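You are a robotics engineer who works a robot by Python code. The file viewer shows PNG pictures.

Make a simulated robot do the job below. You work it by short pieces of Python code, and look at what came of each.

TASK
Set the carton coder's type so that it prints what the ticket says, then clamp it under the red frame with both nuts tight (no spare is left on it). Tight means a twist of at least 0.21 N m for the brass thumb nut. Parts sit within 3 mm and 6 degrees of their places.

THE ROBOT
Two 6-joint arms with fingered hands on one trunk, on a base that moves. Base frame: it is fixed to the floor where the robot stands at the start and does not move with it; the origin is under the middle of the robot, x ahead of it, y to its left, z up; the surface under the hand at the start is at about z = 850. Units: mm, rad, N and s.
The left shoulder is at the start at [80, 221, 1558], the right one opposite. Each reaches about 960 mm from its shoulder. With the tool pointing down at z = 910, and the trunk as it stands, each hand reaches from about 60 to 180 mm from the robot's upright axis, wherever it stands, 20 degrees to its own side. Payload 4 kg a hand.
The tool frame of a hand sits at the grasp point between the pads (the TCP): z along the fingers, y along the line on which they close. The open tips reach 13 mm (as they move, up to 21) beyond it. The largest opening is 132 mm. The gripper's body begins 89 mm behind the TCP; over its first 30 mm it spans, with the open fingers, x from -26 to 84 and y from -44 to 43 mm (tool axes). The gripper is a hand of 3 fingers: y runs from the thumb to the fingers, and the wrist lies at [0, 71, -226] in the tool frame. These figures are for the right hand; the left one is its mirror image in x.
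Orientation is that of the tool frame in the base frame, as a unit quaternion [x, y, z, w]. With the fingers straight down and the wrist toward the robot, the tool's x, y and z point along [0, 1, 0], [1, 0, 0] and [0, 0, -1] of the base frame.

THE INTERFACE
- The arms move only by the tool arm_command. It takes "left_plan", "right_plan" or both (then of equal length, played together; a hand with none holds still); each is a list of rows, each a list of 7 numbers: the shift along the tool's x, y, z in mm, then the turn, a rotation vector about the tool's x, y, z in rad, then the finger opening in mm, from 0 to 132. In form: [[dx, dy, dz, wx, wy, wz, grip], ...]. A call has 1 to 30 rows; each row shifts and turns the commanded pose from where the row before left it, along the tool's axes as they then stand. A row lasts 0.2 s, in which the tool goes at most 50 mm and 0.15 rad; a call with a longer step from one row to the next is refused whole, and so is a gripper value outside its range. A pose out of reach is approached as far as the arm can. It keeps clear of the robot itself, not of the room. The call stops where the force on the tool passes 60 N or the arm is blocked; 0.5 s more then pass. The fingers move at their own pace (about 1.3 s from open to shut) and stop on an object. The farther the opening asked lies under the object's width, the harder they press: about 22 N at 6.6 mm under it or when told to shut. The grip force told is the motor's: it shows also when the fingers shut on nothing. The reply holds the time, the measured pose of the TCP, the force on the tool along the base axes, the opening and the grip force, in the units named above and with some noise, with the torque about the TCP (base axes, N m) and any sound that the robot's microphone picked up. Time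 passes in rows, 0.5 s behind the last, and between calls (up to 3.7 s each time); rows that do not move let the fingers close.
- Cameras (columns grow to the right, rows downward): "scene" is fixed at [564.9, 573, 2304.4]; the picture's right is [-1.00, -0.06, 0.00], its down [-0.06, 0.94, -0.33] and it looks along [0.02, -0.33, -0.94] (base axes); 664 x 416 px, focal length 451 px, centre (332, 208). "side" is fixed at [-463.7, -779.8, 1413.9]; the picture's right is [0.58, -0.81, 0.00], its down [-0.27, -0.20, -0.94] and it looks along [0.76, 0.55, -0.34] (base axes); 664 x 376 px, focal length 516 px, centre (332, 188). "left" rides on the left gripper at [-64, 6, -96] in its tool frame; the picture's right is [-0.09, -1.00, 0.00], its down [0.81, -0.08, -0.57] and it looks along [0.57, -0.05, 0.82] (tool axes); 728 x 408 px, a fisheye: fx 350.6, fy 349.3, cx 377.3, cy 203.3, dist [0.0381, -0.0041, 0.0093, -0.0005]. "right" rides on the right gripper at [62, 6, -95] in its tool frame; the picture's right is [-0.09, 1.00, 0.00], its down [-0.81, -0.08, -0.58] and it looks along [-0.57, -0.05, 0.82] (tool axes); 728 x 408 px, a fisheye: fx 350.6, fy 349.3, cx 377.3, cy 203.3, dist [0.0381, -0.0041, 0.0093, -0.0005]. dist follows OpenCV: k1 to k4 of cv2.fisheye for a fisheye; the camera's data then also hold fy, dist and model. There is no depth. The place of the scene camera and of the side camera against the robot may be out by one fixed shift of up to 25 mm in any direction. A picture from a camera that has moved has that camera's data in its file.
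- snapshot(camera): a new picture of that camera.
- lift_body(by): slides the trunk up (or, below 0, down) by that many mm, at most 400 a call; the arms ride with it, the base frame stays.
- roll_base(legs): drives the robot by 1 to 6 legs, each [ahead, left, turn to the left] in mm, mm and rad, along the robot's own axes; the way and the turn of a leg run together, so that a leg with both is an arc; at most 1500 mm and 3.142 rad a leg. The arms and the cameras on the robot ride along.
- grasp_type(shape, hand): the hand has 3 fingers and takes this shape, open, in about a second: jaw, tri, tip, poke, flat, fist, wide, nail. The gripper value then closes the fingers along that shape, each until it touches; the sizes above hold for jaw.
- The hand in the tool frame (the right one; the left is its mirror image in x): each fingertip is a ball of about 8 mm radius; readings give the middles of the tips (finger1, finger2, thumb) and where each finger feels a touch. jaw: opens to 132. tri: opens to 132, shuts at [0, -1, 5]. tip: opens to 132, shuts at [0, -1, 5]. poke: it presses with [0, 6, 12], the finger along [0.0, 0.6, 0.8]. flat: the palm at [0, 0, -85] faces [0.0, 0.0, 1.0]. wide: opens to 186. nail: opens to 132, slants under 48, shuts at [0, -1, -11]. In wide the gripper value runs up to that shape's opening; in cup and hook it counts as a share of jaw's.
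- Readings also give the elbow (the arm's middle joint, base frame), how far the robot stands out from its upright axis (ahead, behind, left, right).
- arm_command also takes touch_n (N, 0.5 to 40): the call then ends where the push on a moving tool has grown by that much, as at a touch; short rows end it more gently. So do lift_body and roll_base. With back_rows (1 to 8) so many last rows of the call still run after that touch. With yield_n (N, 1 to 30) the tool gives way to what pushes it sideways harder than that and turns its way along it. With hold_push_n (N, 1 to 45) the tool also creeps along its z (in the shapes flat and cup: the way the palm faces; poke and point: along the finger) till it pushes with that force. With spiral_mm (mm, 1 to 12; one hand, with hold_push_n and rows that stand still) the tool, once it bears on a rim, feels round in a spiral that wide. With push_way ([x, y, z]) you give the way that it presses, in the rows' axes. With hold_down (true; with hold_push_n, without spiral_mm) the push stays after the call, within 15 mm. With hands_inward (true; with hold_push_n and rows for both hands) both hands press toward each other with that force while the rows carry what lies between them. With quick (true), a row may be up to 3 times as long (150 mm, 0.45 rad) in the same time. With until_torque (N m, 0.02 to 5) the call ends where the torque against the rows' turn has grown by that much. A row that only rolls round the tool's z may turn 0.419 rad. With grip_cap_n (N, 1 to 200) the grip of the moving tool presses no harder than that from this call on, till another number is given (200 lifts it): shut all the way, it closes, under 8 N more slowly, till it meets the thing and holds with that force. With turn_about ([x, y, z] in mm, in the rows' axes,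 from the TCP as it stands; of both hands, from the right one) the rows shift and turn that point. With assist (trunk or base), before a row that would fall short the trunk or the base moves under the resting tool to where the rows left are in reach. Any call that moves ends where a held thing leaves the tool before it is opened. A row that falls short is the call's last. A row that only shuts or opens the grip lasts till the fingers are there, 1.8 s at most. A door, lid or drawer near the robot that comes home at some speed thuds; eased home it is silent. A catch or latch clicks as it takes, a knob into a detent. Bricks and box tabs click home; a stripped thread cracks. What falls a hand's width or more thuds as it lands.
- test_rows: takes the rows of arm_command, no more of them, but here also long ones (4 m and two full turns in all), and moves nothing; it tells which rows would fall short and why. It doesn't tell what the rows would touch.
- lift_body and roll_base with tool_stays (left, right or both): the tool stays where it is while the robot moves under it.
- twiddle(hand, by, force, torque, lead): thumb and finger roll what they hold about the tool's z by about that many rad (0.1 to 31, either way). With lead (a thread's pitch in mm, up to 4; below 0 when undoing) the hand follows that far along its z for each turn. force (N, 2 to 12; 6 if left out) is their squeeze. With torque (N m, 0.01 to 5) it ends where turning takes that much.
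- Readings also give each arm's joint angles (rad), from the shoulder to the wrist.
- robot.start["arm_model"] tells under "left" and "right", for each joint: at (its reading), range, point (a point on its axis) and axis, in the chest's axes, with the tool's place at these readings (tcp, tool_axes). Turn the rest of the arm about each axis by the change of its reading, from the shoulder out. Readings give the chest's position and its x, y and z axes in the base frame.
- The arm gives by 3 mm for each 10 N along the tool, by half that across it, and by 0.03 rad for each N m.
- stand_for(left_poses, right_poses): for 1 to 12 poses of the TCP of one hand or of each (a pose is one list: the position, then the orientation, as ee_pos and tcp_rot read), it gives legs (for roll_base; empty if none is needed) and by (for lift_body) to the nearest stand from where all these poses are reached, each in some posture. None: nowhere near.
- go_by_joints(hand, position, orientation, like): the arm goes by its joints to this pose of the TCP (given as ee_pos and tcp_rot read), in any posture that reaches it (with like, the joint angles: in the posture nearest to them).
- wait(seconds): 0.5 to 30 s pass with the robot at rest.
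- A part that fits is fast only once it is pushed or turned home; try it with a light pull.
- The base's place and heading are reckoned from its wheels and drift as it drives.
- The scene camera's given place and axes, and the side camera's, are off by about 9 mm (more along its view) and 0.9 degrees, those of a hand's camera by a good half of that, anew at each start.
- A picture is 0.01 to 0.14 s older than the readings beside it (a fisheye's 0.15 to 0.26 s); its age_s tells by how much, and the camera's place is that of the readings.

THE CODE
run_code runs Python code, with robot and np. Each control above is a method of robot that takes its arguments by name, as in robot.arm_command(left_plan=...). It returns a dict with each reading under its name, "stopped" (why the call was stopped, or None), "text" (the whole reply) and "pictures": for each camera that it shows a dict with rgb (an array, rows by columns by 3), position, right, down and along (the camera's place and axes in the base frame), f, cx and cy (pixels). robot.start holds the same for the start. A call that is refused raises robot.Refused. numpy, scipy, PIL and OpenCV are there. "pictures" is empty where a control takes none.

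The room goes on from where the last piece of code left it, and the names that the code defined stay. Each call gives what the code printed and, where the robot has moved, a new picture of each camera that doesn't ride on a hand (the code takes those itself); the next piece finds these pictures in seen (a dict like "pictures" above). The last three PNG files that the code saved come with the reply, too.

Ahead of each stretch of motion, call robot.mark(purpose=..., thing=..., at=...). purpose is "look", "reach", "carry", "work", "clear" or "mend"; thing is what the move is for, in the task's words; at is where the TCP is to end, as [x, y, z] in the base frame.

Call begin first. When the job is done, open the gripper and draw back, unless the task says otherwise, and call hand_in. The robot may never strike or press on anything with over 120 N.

Request:
begin()

```text
The code runs in /workdir/runs/start0.
time_s: 0.0
left_ee_pos: [569.8, 399.5, 941.3]
left_tcp_rot: [0.707, 0.707, -0.001, -0.001]
left_contact_force: [-0.2, -0.3, 0.2]
left_moment: [0.01, -0.01, -0.02]
left_gripper_width: 131.7
left_grasp_force: 0.0
left_shape: jaw
left_fingertips: [[-11.7, 73.5, 4.5], [11.9, 73.5, 5.5], [0.2, -74.5, 4.1]]
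left_joint angles: [0.311, 0.656, 0.0, 0.688, -0.216, -2.005, -0.333]
left_elbow: [325.4, 299.9, 1284.3]
right_ee_pos: [600.8, -219.9, 941.7]
right_tcp_rot: [0.707, 0.707, 0.0, -0.001]
right_contact_force: [0.0, -0.1, 0.0]
right_moment: [0.01, 0.01, 0.02]
right_gripper_width: 131.8
right_grasp_force: 0.0
right_shape: jaw
right_fingertips: [[12.0, 74.2, 4.6], [-12.3, 73.2, 4.9], [0.2, -75.2, 3.8]]
right_joint angles: [0.0, 0.677, 0.0, 0.651, 0.0, -2.023, 0.0]
right_elbow: [344.8, -221.0, 1290.5]
trunk travel left (down, up): [-811.0, 29.0]
robot x, y, heading: [0.3, -1.3, 0.002]
stands out: [726.0, 290.0, 449.0, 292.0]
chest position: [4.7, -0.1, 1558.5]
chest axes: [[1.0, 0.0, -0.0035], [0.0, 1.0, -0.0005], [0.0035, 0.0005, 1.0]]
at 0 s; pictures: scene, side
```

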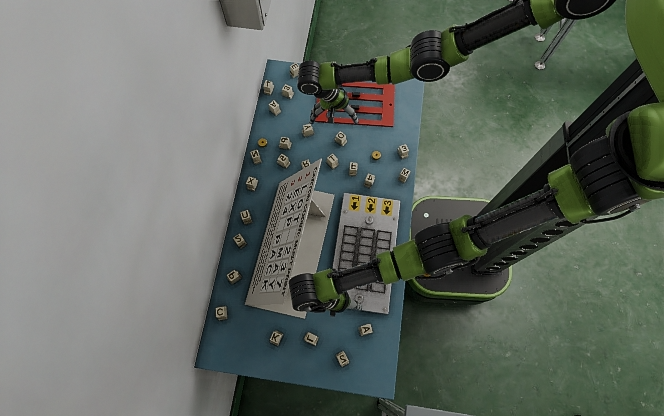

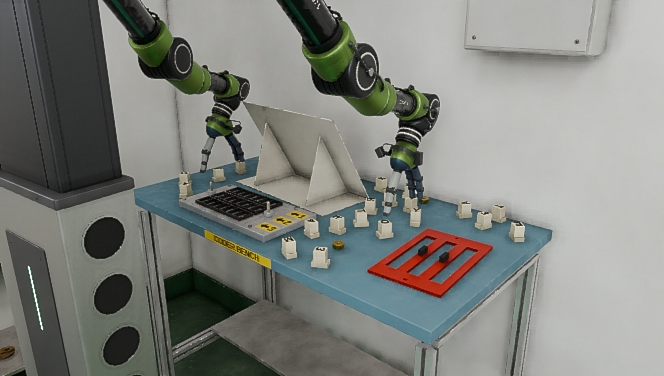

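```python
import cv2, os
from PIL import Image
print(robot.start.keys())
print(robot.start['arm_model'])
pics={}
for c in ['scene','side','left','right']:
    r=robot.snapshot(camera=c)
    p=r['pictures'][c]; pics[c]=p
    print(c,{k:v for k,v in p.items() if k!='rgb'})
def save(img,name,box=None,s=1):
    a=img
    if box: a=a[box[1]:box[3],box[0]:box[2]]
    a=cv2.resize(np.ascontiguousarray(a),None,fx=s,fy=s,interpolation=cv2.INTER_CUBIC)
    Image.fromarray(a).save(name)
save(pics['scene']['rgb'],'a.png',(180,40,440,410),4)
save(pics['left']['rgb'],'b.png',None,2)
save(pics['right']['rgb'],'c.png',None,2)
```

```text
dict_keys(['stopped', 'text', 'time_s', 'left_ee_pos', 'left_tcp_rot', 'left_contact_force', 'left_moment', 'left_gripper_width', 'left_grasp_force', 'left_shape', 'left_fingertips', 'left_joint angles', 'left_elbow', 'right_ee_pos', 'right_tcp_rot', 'right_contact_force', 'right_moment', 'right_gripper_width', 'right_grasp_force', 'right_shape', 'right_fingertips', 'right_joint angles', 'right_elbow', 'trunk travel left (down, up)', 'robot x, y, heading', 'stands out', 'chest position', 'chest axes', 'pictures', 'arm_model'])
{'left': {'at': [0.30997, 0.65555, 0.0, 0.68749, -0.21729, -2.00591, -0.33353], 'range': [[-1.8675, 1.8675], [-1.15192, 2.16421], [0.0, 0.0], [0.03491, 2.56563], [-2.86234, 2.86234], [-2.00713, 2.00713], [-3.00197, 3.00197]], 'point': [[74.2, 220.0, 104.1], [74.6, 220.1, 0.5], [140.2, 241.0, -88.4], [321.9, 299.1, -272.7], [415.4, 329.0, -334.0], [631.4, 398.2, -385.8], [586.7, 398.2, -439.6]], 'axis': [[-0.0035, -0.0005, 1.0], [0.3051, -0.9523, 0.0006], [0.0, 0.0, 0.0], [0.3051, -0.9523, 0.0006], [-0.9285, -0.2973, 0.2224], [0.2523, -0.9447, -0.2096], [0.6384, -0.0003, 0.7697]], 'slides': [False, False, False, False, False, False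, False], 'tcp': [562.0, 398.3, -611.8], 'tool_axes': [[-0.0003, 1.0, 0.0006], [1.0, 0.0003, 0.0058], [0.0058, 0.0006, -1.0]]}, 'right': {'at': [0.0, 0.67701, 0.0, 0.65031, 0.0, -2.02301, 0.0], 'range': [[-1.8675, 1.8675], [-1.15192, 2.16421], [0.0, 0.0], [0.03491, 2.56563], [-2.86234, 2.86234], [-2.00713, 2.00713], [-3.00197, 3.00197]], 'point': [[74.2, -221.7, 103.9], [74.6, -221.6, 0.3], [145.3, -221.6, -87.2], [340.0, -221.5, -267.3], [437.3, -221.4, -330.2], [663.2, -221.4, -385.5], [618.5, -221.4, -439.4]], 'axis': [[0.0035, 0.0005, -1.0], [0.0, -1.0, -0.0005], [0.0, 0.0, 0.0], [0.0, -1.0, -0.0005], [0.9713, 0.0001, -0.2378], [0.0, -1.0, -0.0004], [-0.6384, 0.0003, -0.7697]], 'slides': [False, False, False, False, False, False, False], 'tcp': [593.8, -221.3, -611.5], 'tool_axes': [[0.0, 1.0, 0.0004], [1.0, 0.0, 0.0058], [0.0058, 0.0004, -1.0]]}}
scene {'position': array([ 564.9,  573. , 2304.4]), 'right': array([-0.9979, -0.0642,  0.    ]), 'down': array([-0.0606,  0.9409, -0.3331]), 'along': array([ 0.0214, -0.3324, -0.9429]), 'f': 451.4, 'cx': 332.0, 'cy': 208.0, 'age_s': 0.045}
side {'position': array([-463.7, -779.8, 1413.9]), 'right': array([ 0.5845, -0.8114,  0.    ]), 'down': array([-0.2722, -0.1961, -0.942 ]), 'along': array([ 0.7644,  0.5506, -0.3355]), 'f': 516.5, 'cx': 332.0, 'cy': 188.0, 'age_s': 0.033}
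left {'position': array([ 574. ,  335.7, 1037.7]), 'right': array([-0.9956, -0.0936,  0.0022]), 'down': array([-0.0752,  0.8143,  0.5756]), 'along': array([-0.0558,  0.5729, -0.8177]), 'f': 350.6, 'cx': 377.3, 'cy': 203.3, 'fy': 349.3, 'dist': array([ 0.0381, -0.0041,  0.0093, -0.0005]), 'model': 'fisheye', 'age_s': 0.24}
right {'position': array([ 605.6, -158.3, 1035.6]), 'right': array([ 9.957e-01, -9.320e-02, -5.000e-04]), 'down': array([-0.0759, -0.8135,  0.5765]), 'along': array([-0.0541, -0.574 , -0.8171]), 'f': 350.6, 'cx': 377.3, 'cy': 203.3, 'fy': 349.3, 'dist': array([ 0.0381, -0.0041,  0.0093, -0.0005]), 'model': 'fisheye', 'age_s': 0.197}
at 0 s; pictures: a.png, b.png, c.png
```

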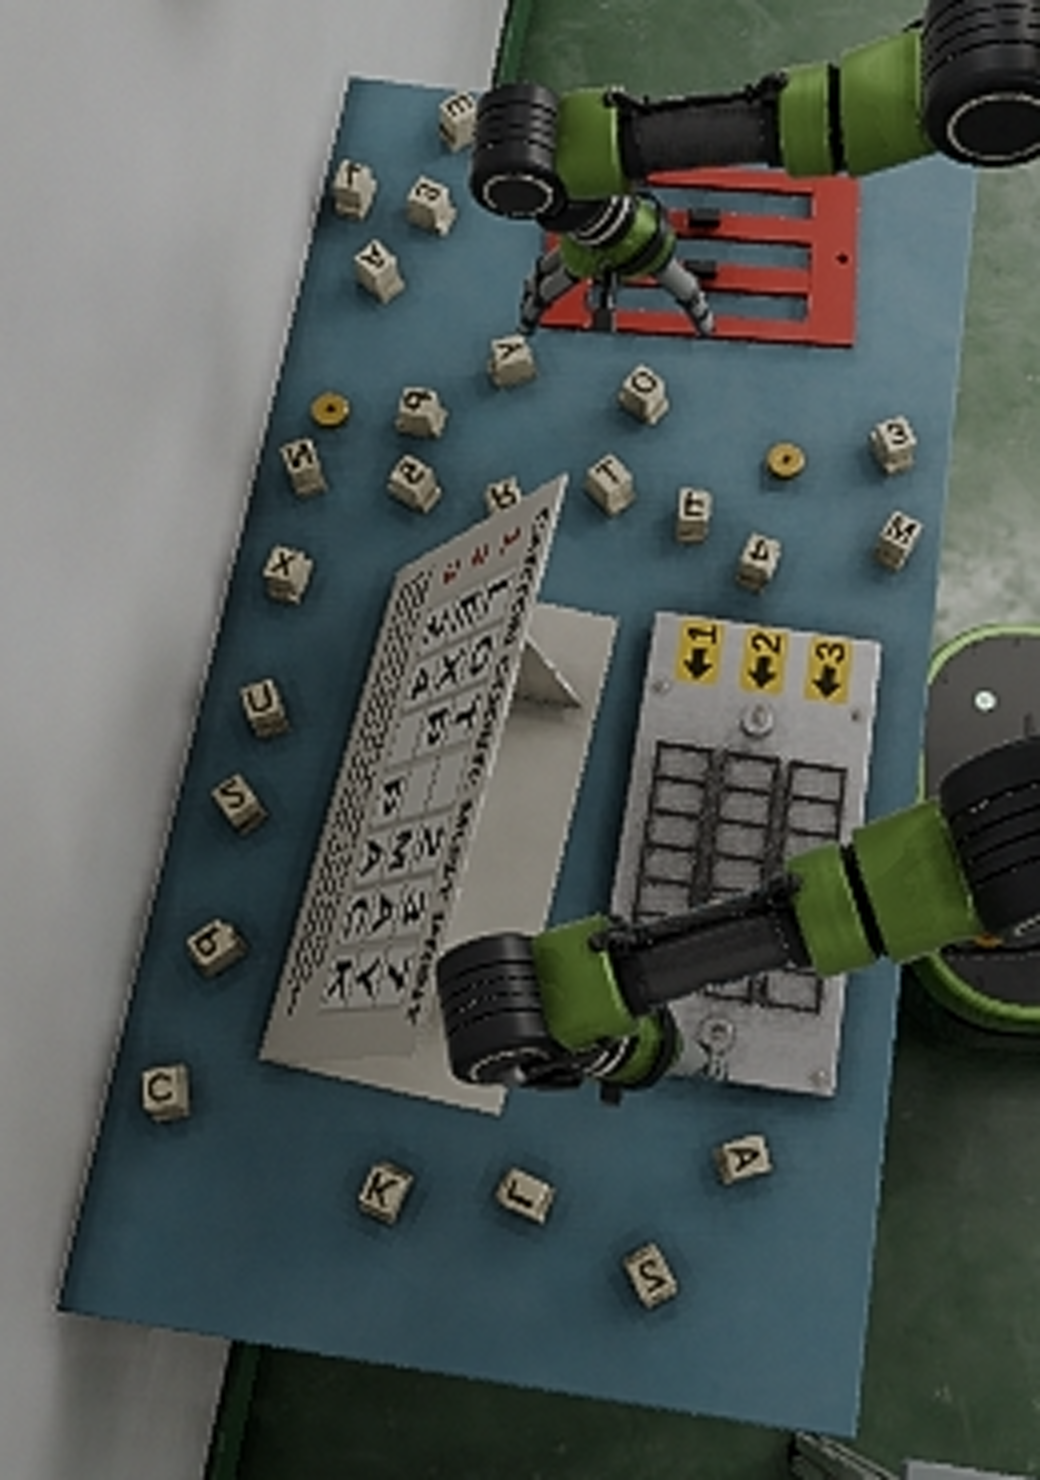

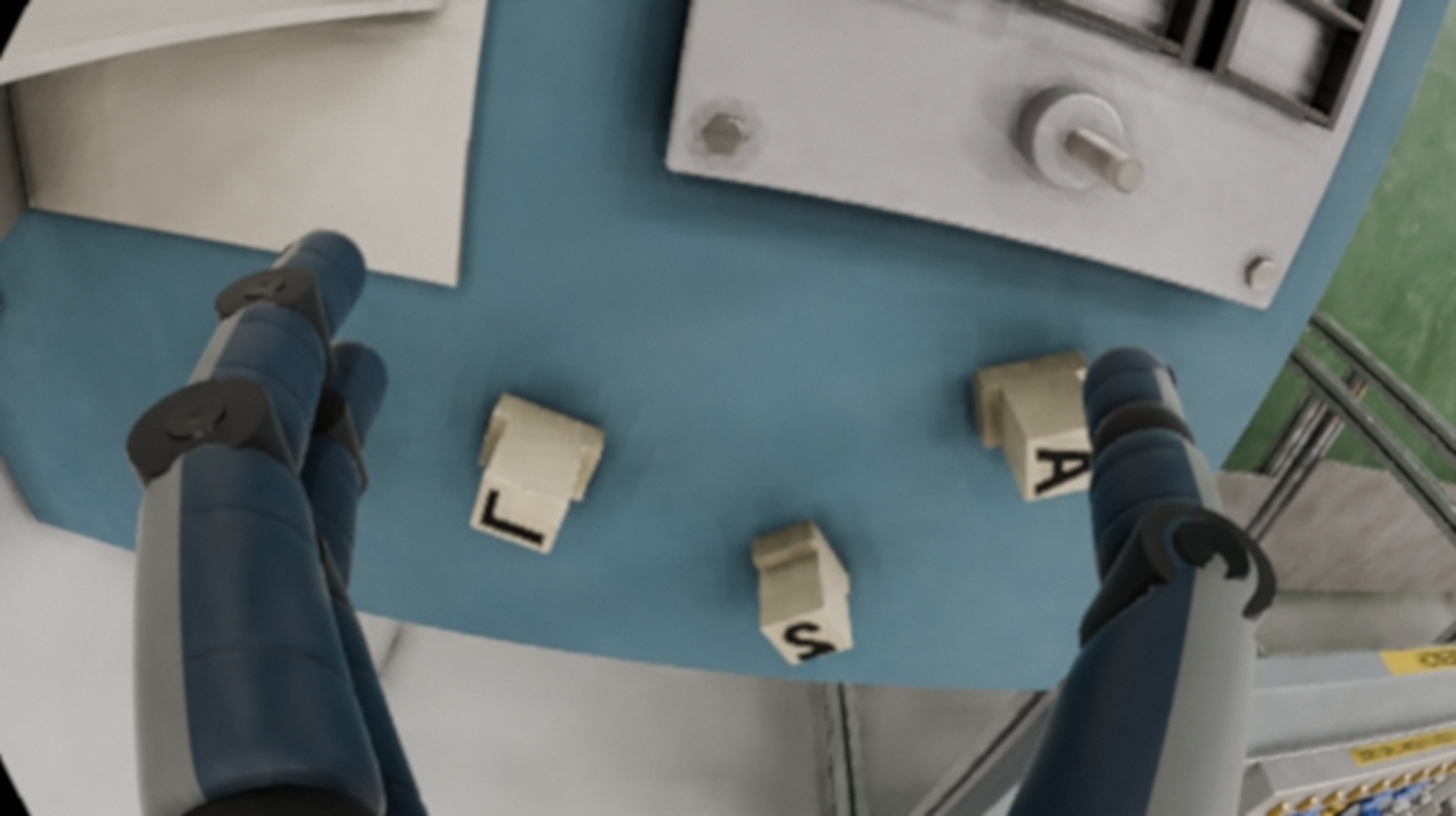

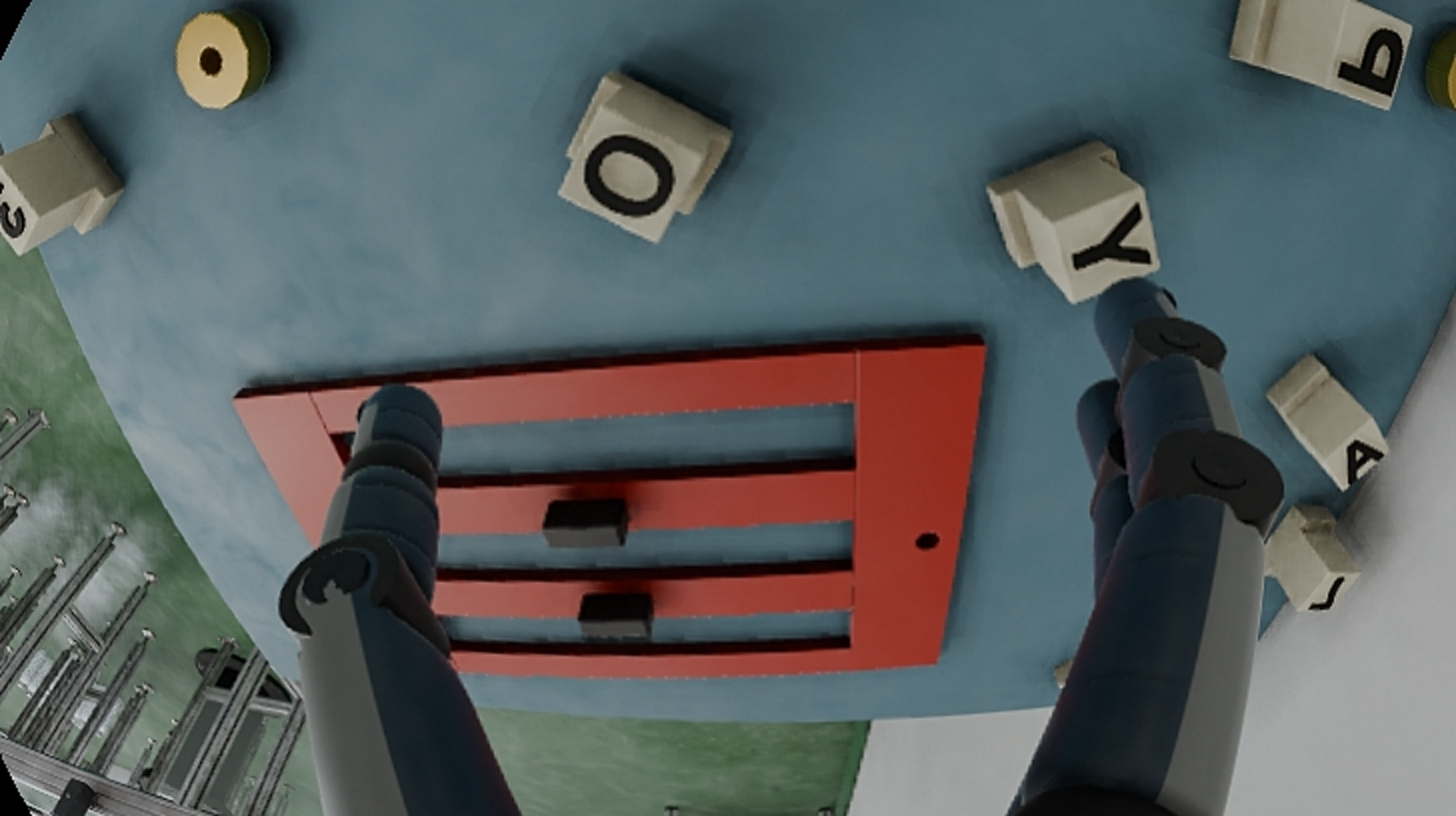

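```python
def avg(c,n=12):
    acc=None
    for i in range(n):
        p=robot.snapshot(camera=c)['pictures'][c]
        acc=p['rgb'].astype(np.float64) if acc is None else acc+p['rgb']
    q=dict(p); q['rgb']=np.clip(acc/n,0,255).astype(np.uint8); q['f32']=(acc/n).astype(np.float32)
    return q
S0=avg('scene',16); D0=avg('side',16)
src=np.float32([[568,473],[398,572],[260,1058],[440,1052]])/4+np.float32([180,40])-0.375
print(robot.snapshot(camera='scene')['time_s'] if 'time_s' in robot.snapshot(camera='scene') else None)
save(S0['rgb'],'a.png',(235,150,335,320),8)
save(D0['rgb'],'b.png',(150,90,420,290),5)
save(D0['rgb'],'c.png',(330,150,570,320),6)
```

```text
None
at 0 s; pictures: a.png, b.png, c.png
```

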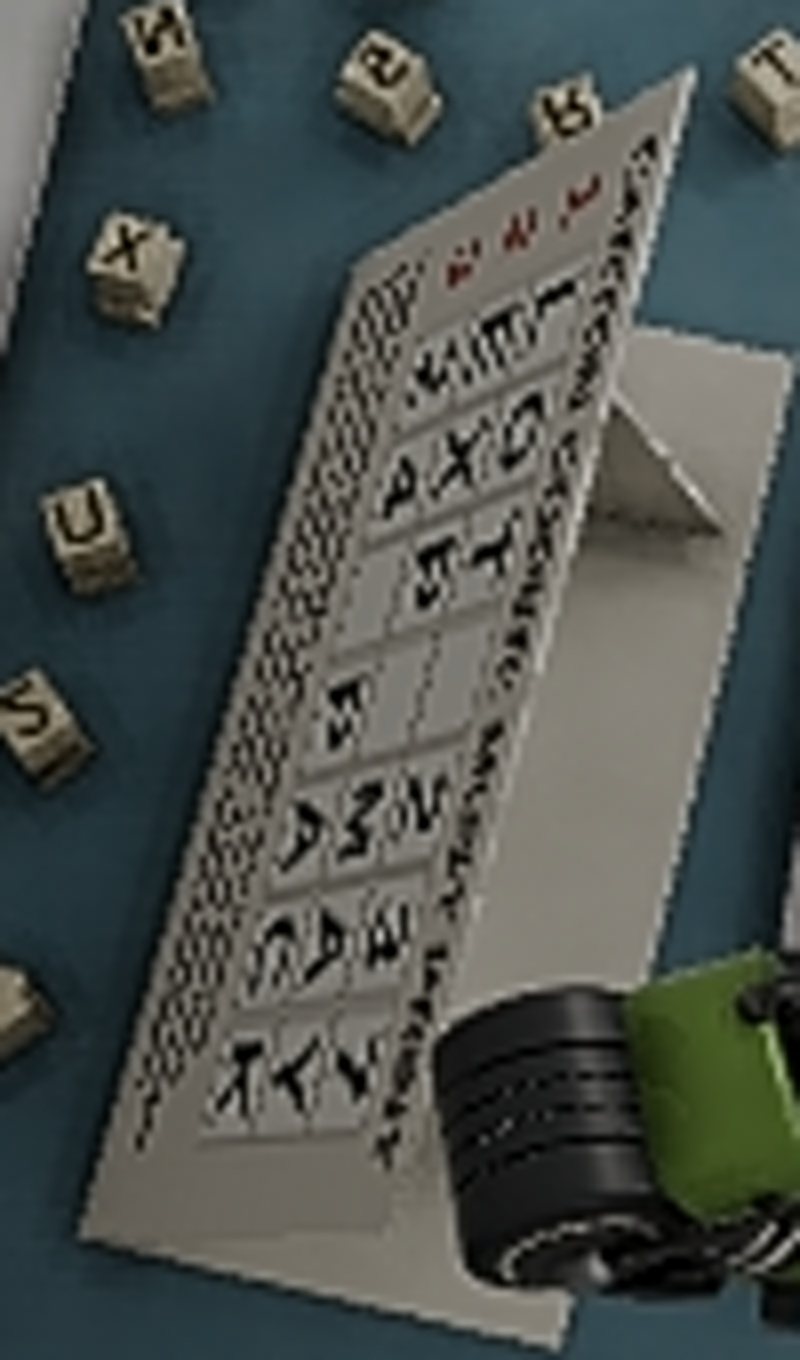

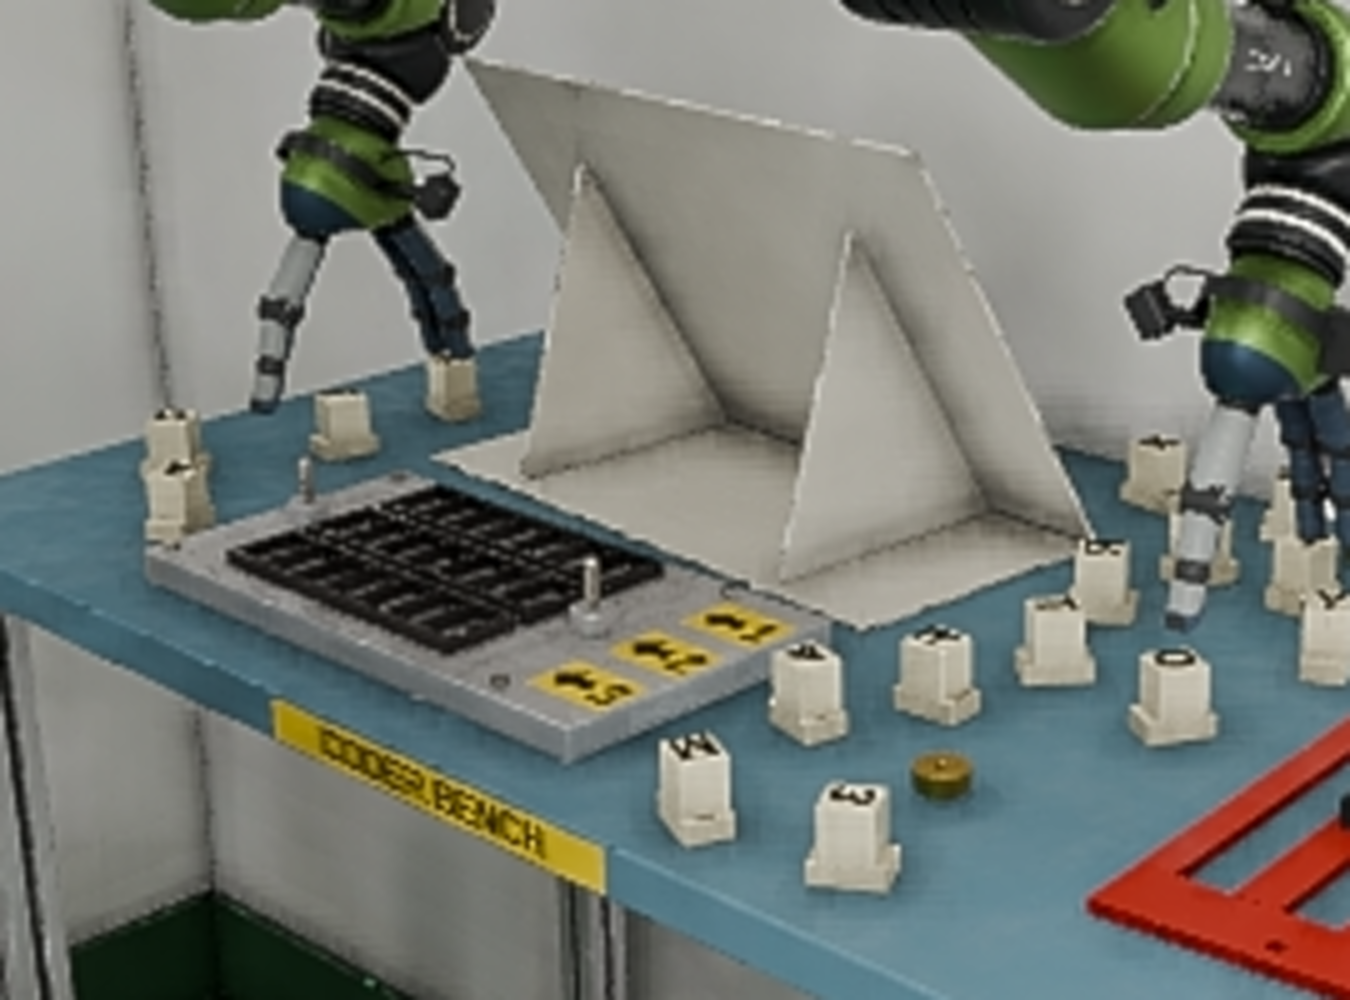

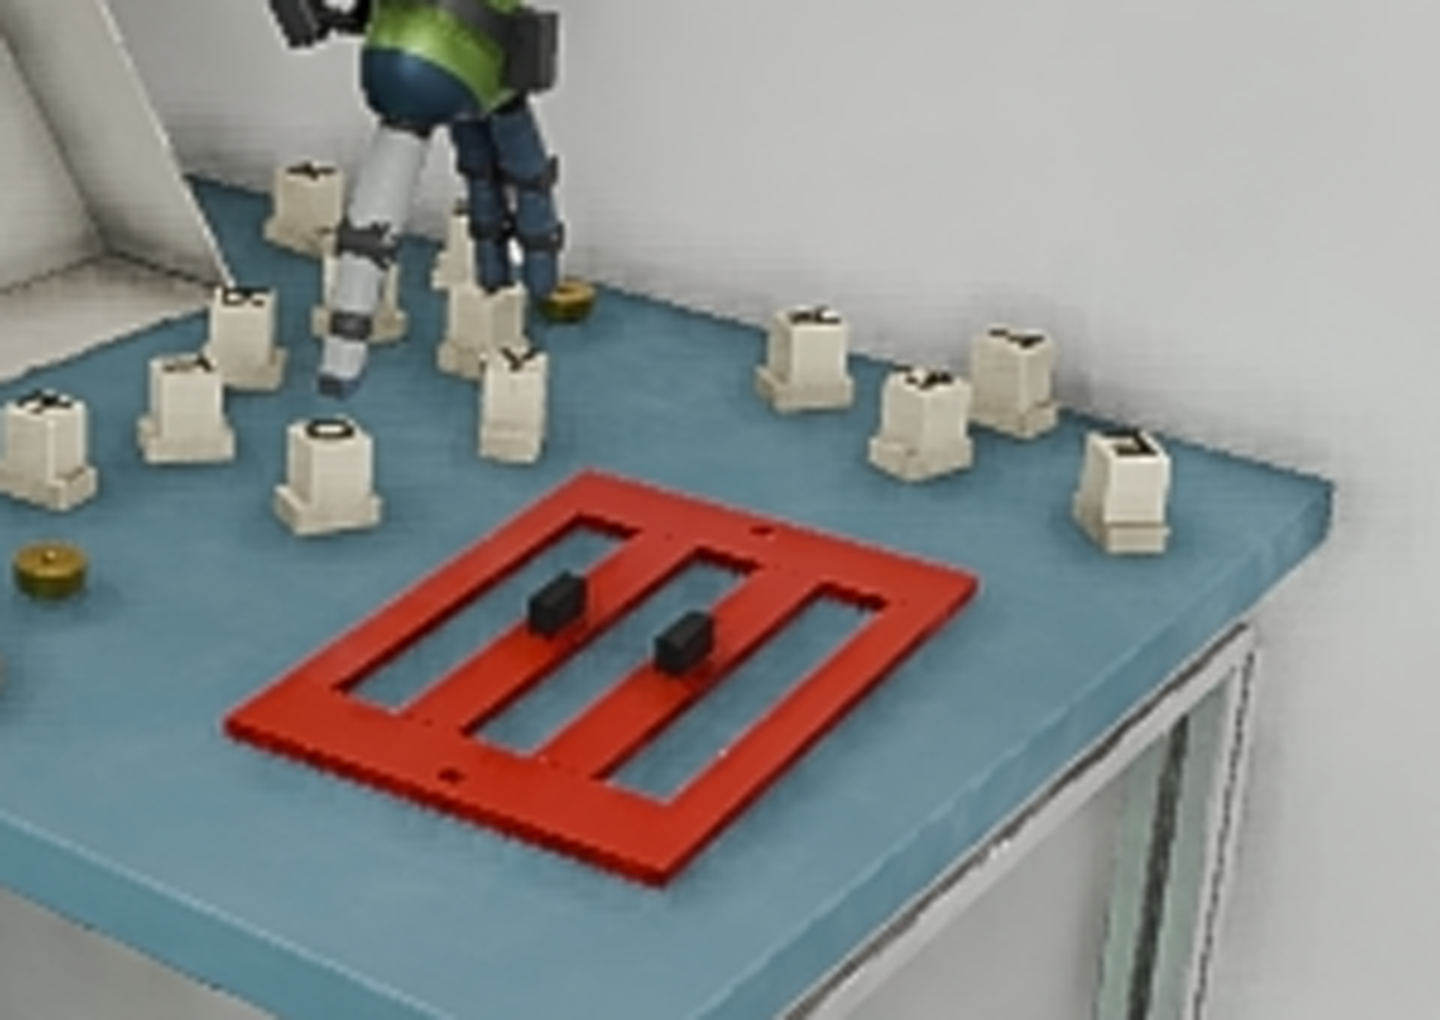

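```python
def zp(pts,box,s): return (np.float32(pts)+0.5)/s+np.float32(box[:2])-0.5
src=zp([[695,65],[352,262],[80,1240],[420,1220]],(235,150),8)
# use the cell grid instead
src=zp([[588,243],[392,350],[195,1140],[372,1132]],(235,150),8)
dst=np.float32([[200,150],[200,600],[1250,600],[1250,150]])
H=cv2.getPerspectiveTransform(src,dst)
w=cv2.warpPerspective(S0['f32'],H,(1450,900),flags=cv2.INTER_LANCZOS4)
w=np.clip((w-10)*1.7,0,255).astype(np.uint8)
Image.fromarray(w).save('a.png')
from scipy.spatial.transform import Rotation as Rot
def proj(p,P):
    P=np.asarray(P,float); d=P-p['position']
    x=d@p['right']; y=d@p['down']; z=d@p['along']
    if p.get('model')=='fisheye':
        r=np.hypot(x,y); th=np.arctan2(r,z); k=p['dist']
        td=th*(1+k[0]*th**2+k[1]*th**4+k[2]*th**6+k[3]*th**8)
        s=td/np.maximum(r,1e-9)
        return np.stack([p['cx']+p['f']*x*s,p['cy']+p['fy']*y*s],-1)
    return np.stack([p['cx']+p['f']*x/z,p['cy']+p['f']*y/z],-1)
def ray(p,uv):
    uv=np.asarray(uv,float)
    if p.get('model')=='fisheye':
        a=(uv[...,0]-p['cx'])/p['f']; b=(uv[...,1]-p['cy'])/p['fy']; td=np.hypot(a,b); th=td.copy(); k=p['dist']
        for i in range(12): th=td/(1+k[0]*th**2+k[1]*th**4+k[2]*th**6+k[3]*th**8)
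        s=np.sin(th)/np.maximum(td,1e-9); x=a*s;y=b*s;z=np.cos(th)
    else:
        x=(uv[...,0]-p['cx'])/p['f']; y=(uv[...,1]-p['cy'])/p['f']; z=np.ones_like(x)
    d=x[...,None]*p['right']+y[...,None]*p['down']+z[...,None]*p['along']
    return d/np.linalg.norm(d,axis=-1,keepdims=True)
def onz(p,uv,z):
    d=ray(p,uv); t=(z-p['position'][2])/d[...,2]
    return p['position']+d*t[...,None]
def top(p,z,xr,yr,s=2,key='rgb'):
    # image: up = +x, left = +y
    xs=xr[1]-(np.arange(int((xr[1]-xr[0])*s))+.5)/s; ys=yr[1]-(np.arange(int((yr[1]-yr[0])*s))+.5)/s
    X,Y=np.meshgrid(xs,ys,indexing='ij'); P=np.stack([X,Y,np.full_like(X,z)],-1)
    uv=proj(p,P).astype(np.float32)
    return cv2.remap(p[key],uv[...,0],uv[...,1],cv2.INTER_CUBIC)
def gridon(img,xr,yr,s,step=50):
    img=np.ascontiguousarray(img)
    for x in range(int(np.ceil(xr[0]/step)*step),int(xr[1]),step):
        v=int((xr[1]-x)*s); cv2.line(img,(0,v),(12,v),(255,255,0),1); cv2.putText(img,str(x),(14,v+4),0,0.4,(255,255,0),1)
    for y in range(int(np.ceil(yr[0]/step)*step),int(yr[1]),step):
        u=int((yr[1]-y)*s); cv2.line(img,(u,0),(u,12),(255,255,0),1); cv2.putText(img,str(y),(u-12,24),0,0.4,(255,255,0),1)
    return img
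xr=(300,1050);yr=(-600,750)
t=top(S0,885,xr,yr,1.3)
Image.fromarray(gridon(np.clip(t*1.5,0,255).astype(np.uint8),xr,yr,1.3)).save('b.png')
```

```text
at 0 s; pictures: a.png, b.png
```

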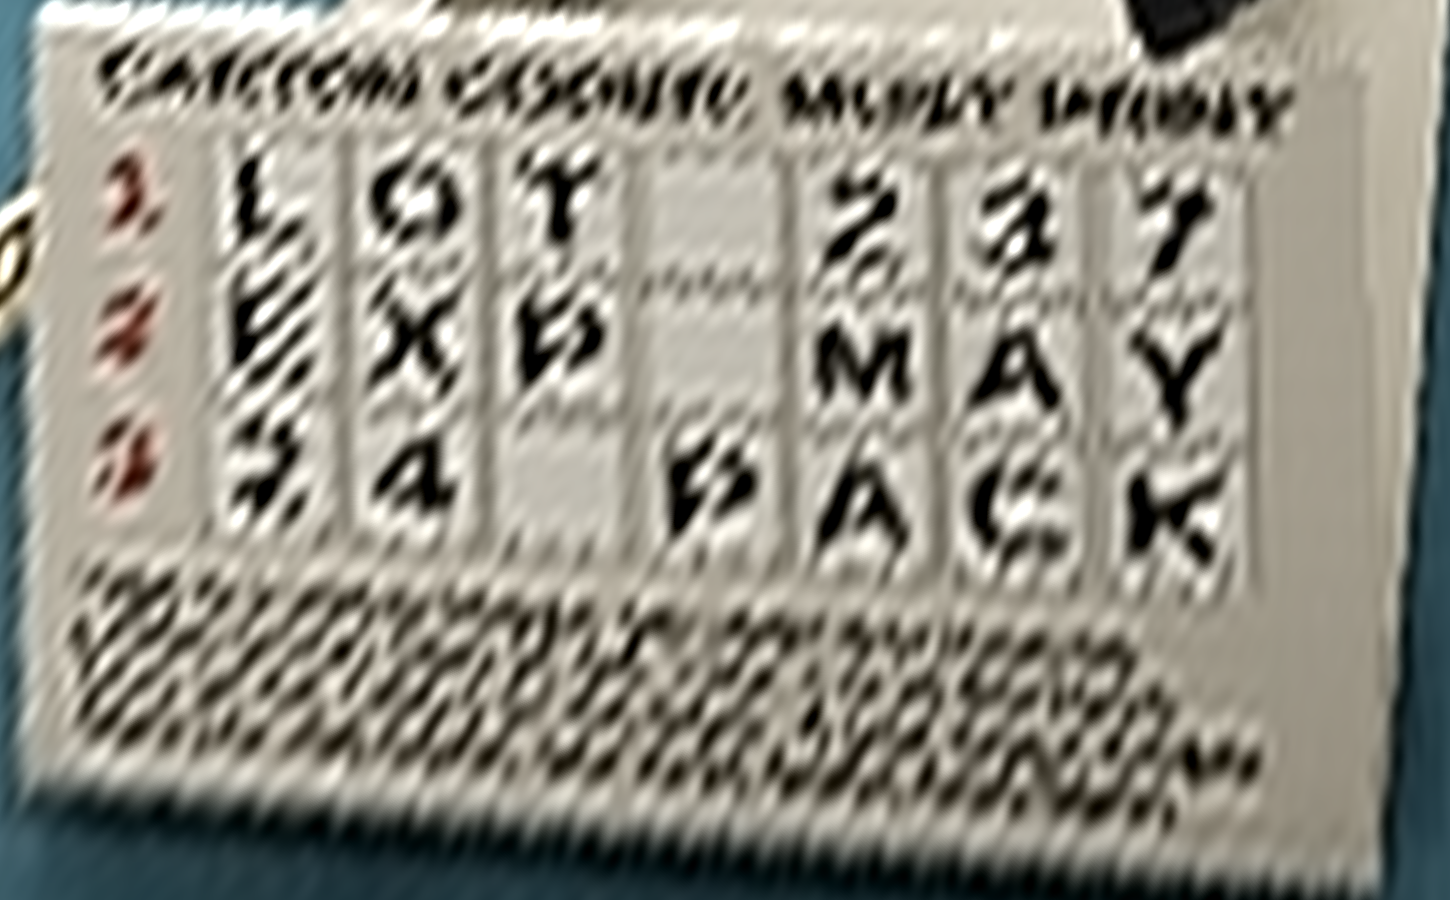

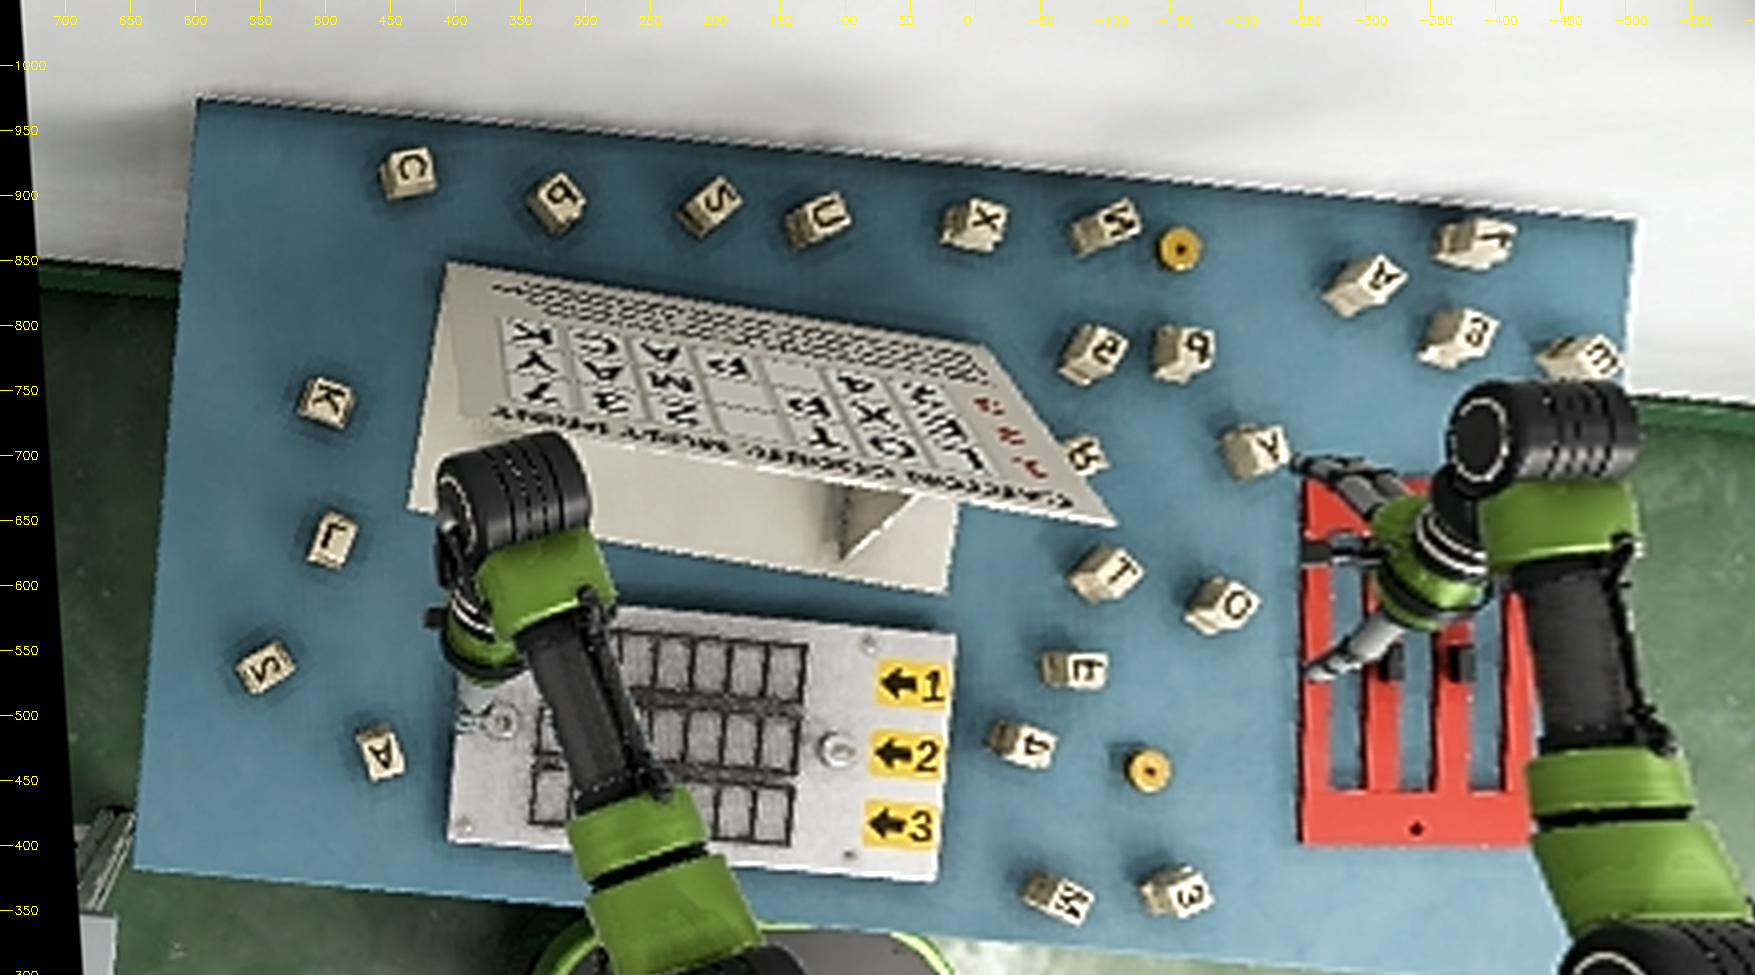

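```python
R0=avg('right',8); L0=avg('left',8)
save(R0['rgb'],'a.png',(260,20,400,135),10)
save(R0['rgb'],'b.png',(480,55,620,170),10)
save(D0['rgb'],'c.png',(0,150,560,376),3)
def tri(obs):
    A=np.zeros((3,3));b=np.zeros(3)
    for p,uv in obs:
        d=ray(p,np.array(uv,float)); M=np.eye(3)-np.outer(d,d); A+=M; b+=M@p['position']
    X=np.linalg.solve(A,b)
    return X.round(1),[np.round(proj(p,X)-uv,1) for p,uv in obs]
sb=((235,150),8); db=((150,90),5)
print('ticket top right',tri([(S0,zp([695,65],*sb)),(D0,zp([918,153],*db))]))
print('ticket bottom right',tri([(S0,zp([352,262],*sb)),(D0,zp([1097,540],*db))]))
print('ticket base front right',tri([(S0,zp([797,355],*sb)),(D0,zp([862,630],*db))]))
print('ticket base front left',tri([(S0,zp([560,1350],*sb)),(D0,zp([432,458],*db))]))
print('table back right',tri([(S0,zp([350,76],(180,40),4)),(D0,zp([1335,485],(330,150),6))]))
print('holder front right',tri([(S0,zp([882,642],(180,40),4)),(D0,zp([568,728],*db))]))
```

```text
ticket top right (array([ 631.9,    5.4, 1124.4]), [array([0., 0.]), array([ 0.1, -0. ])])
ticket bottom right (array([787.7, -16.9, 862.9]), [array([0.1, 0.1]), array([ 0.2, -0.1])])
ticket base front right (array([592.7,  14.1, 862.6]), [array([0.2, 0.2]), array([ 0.4, -0.1])])
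ticket base front left (array([663.5, 430.7, 859.2]), [array([-1.1, -1.1]), array([-1.4,  0.3])])
table back right (array([ 884.4, -526.2,  855.6]), [array([0.4, 1.1]), array([ 1.5, -0.8])])
holder front right (array([370.6,  28.6, 882.1]), [array([-0.1, -0.1]), array([-0.1,  0. ])])
at 0 s; pictures: a.png, b.png, c.png
```

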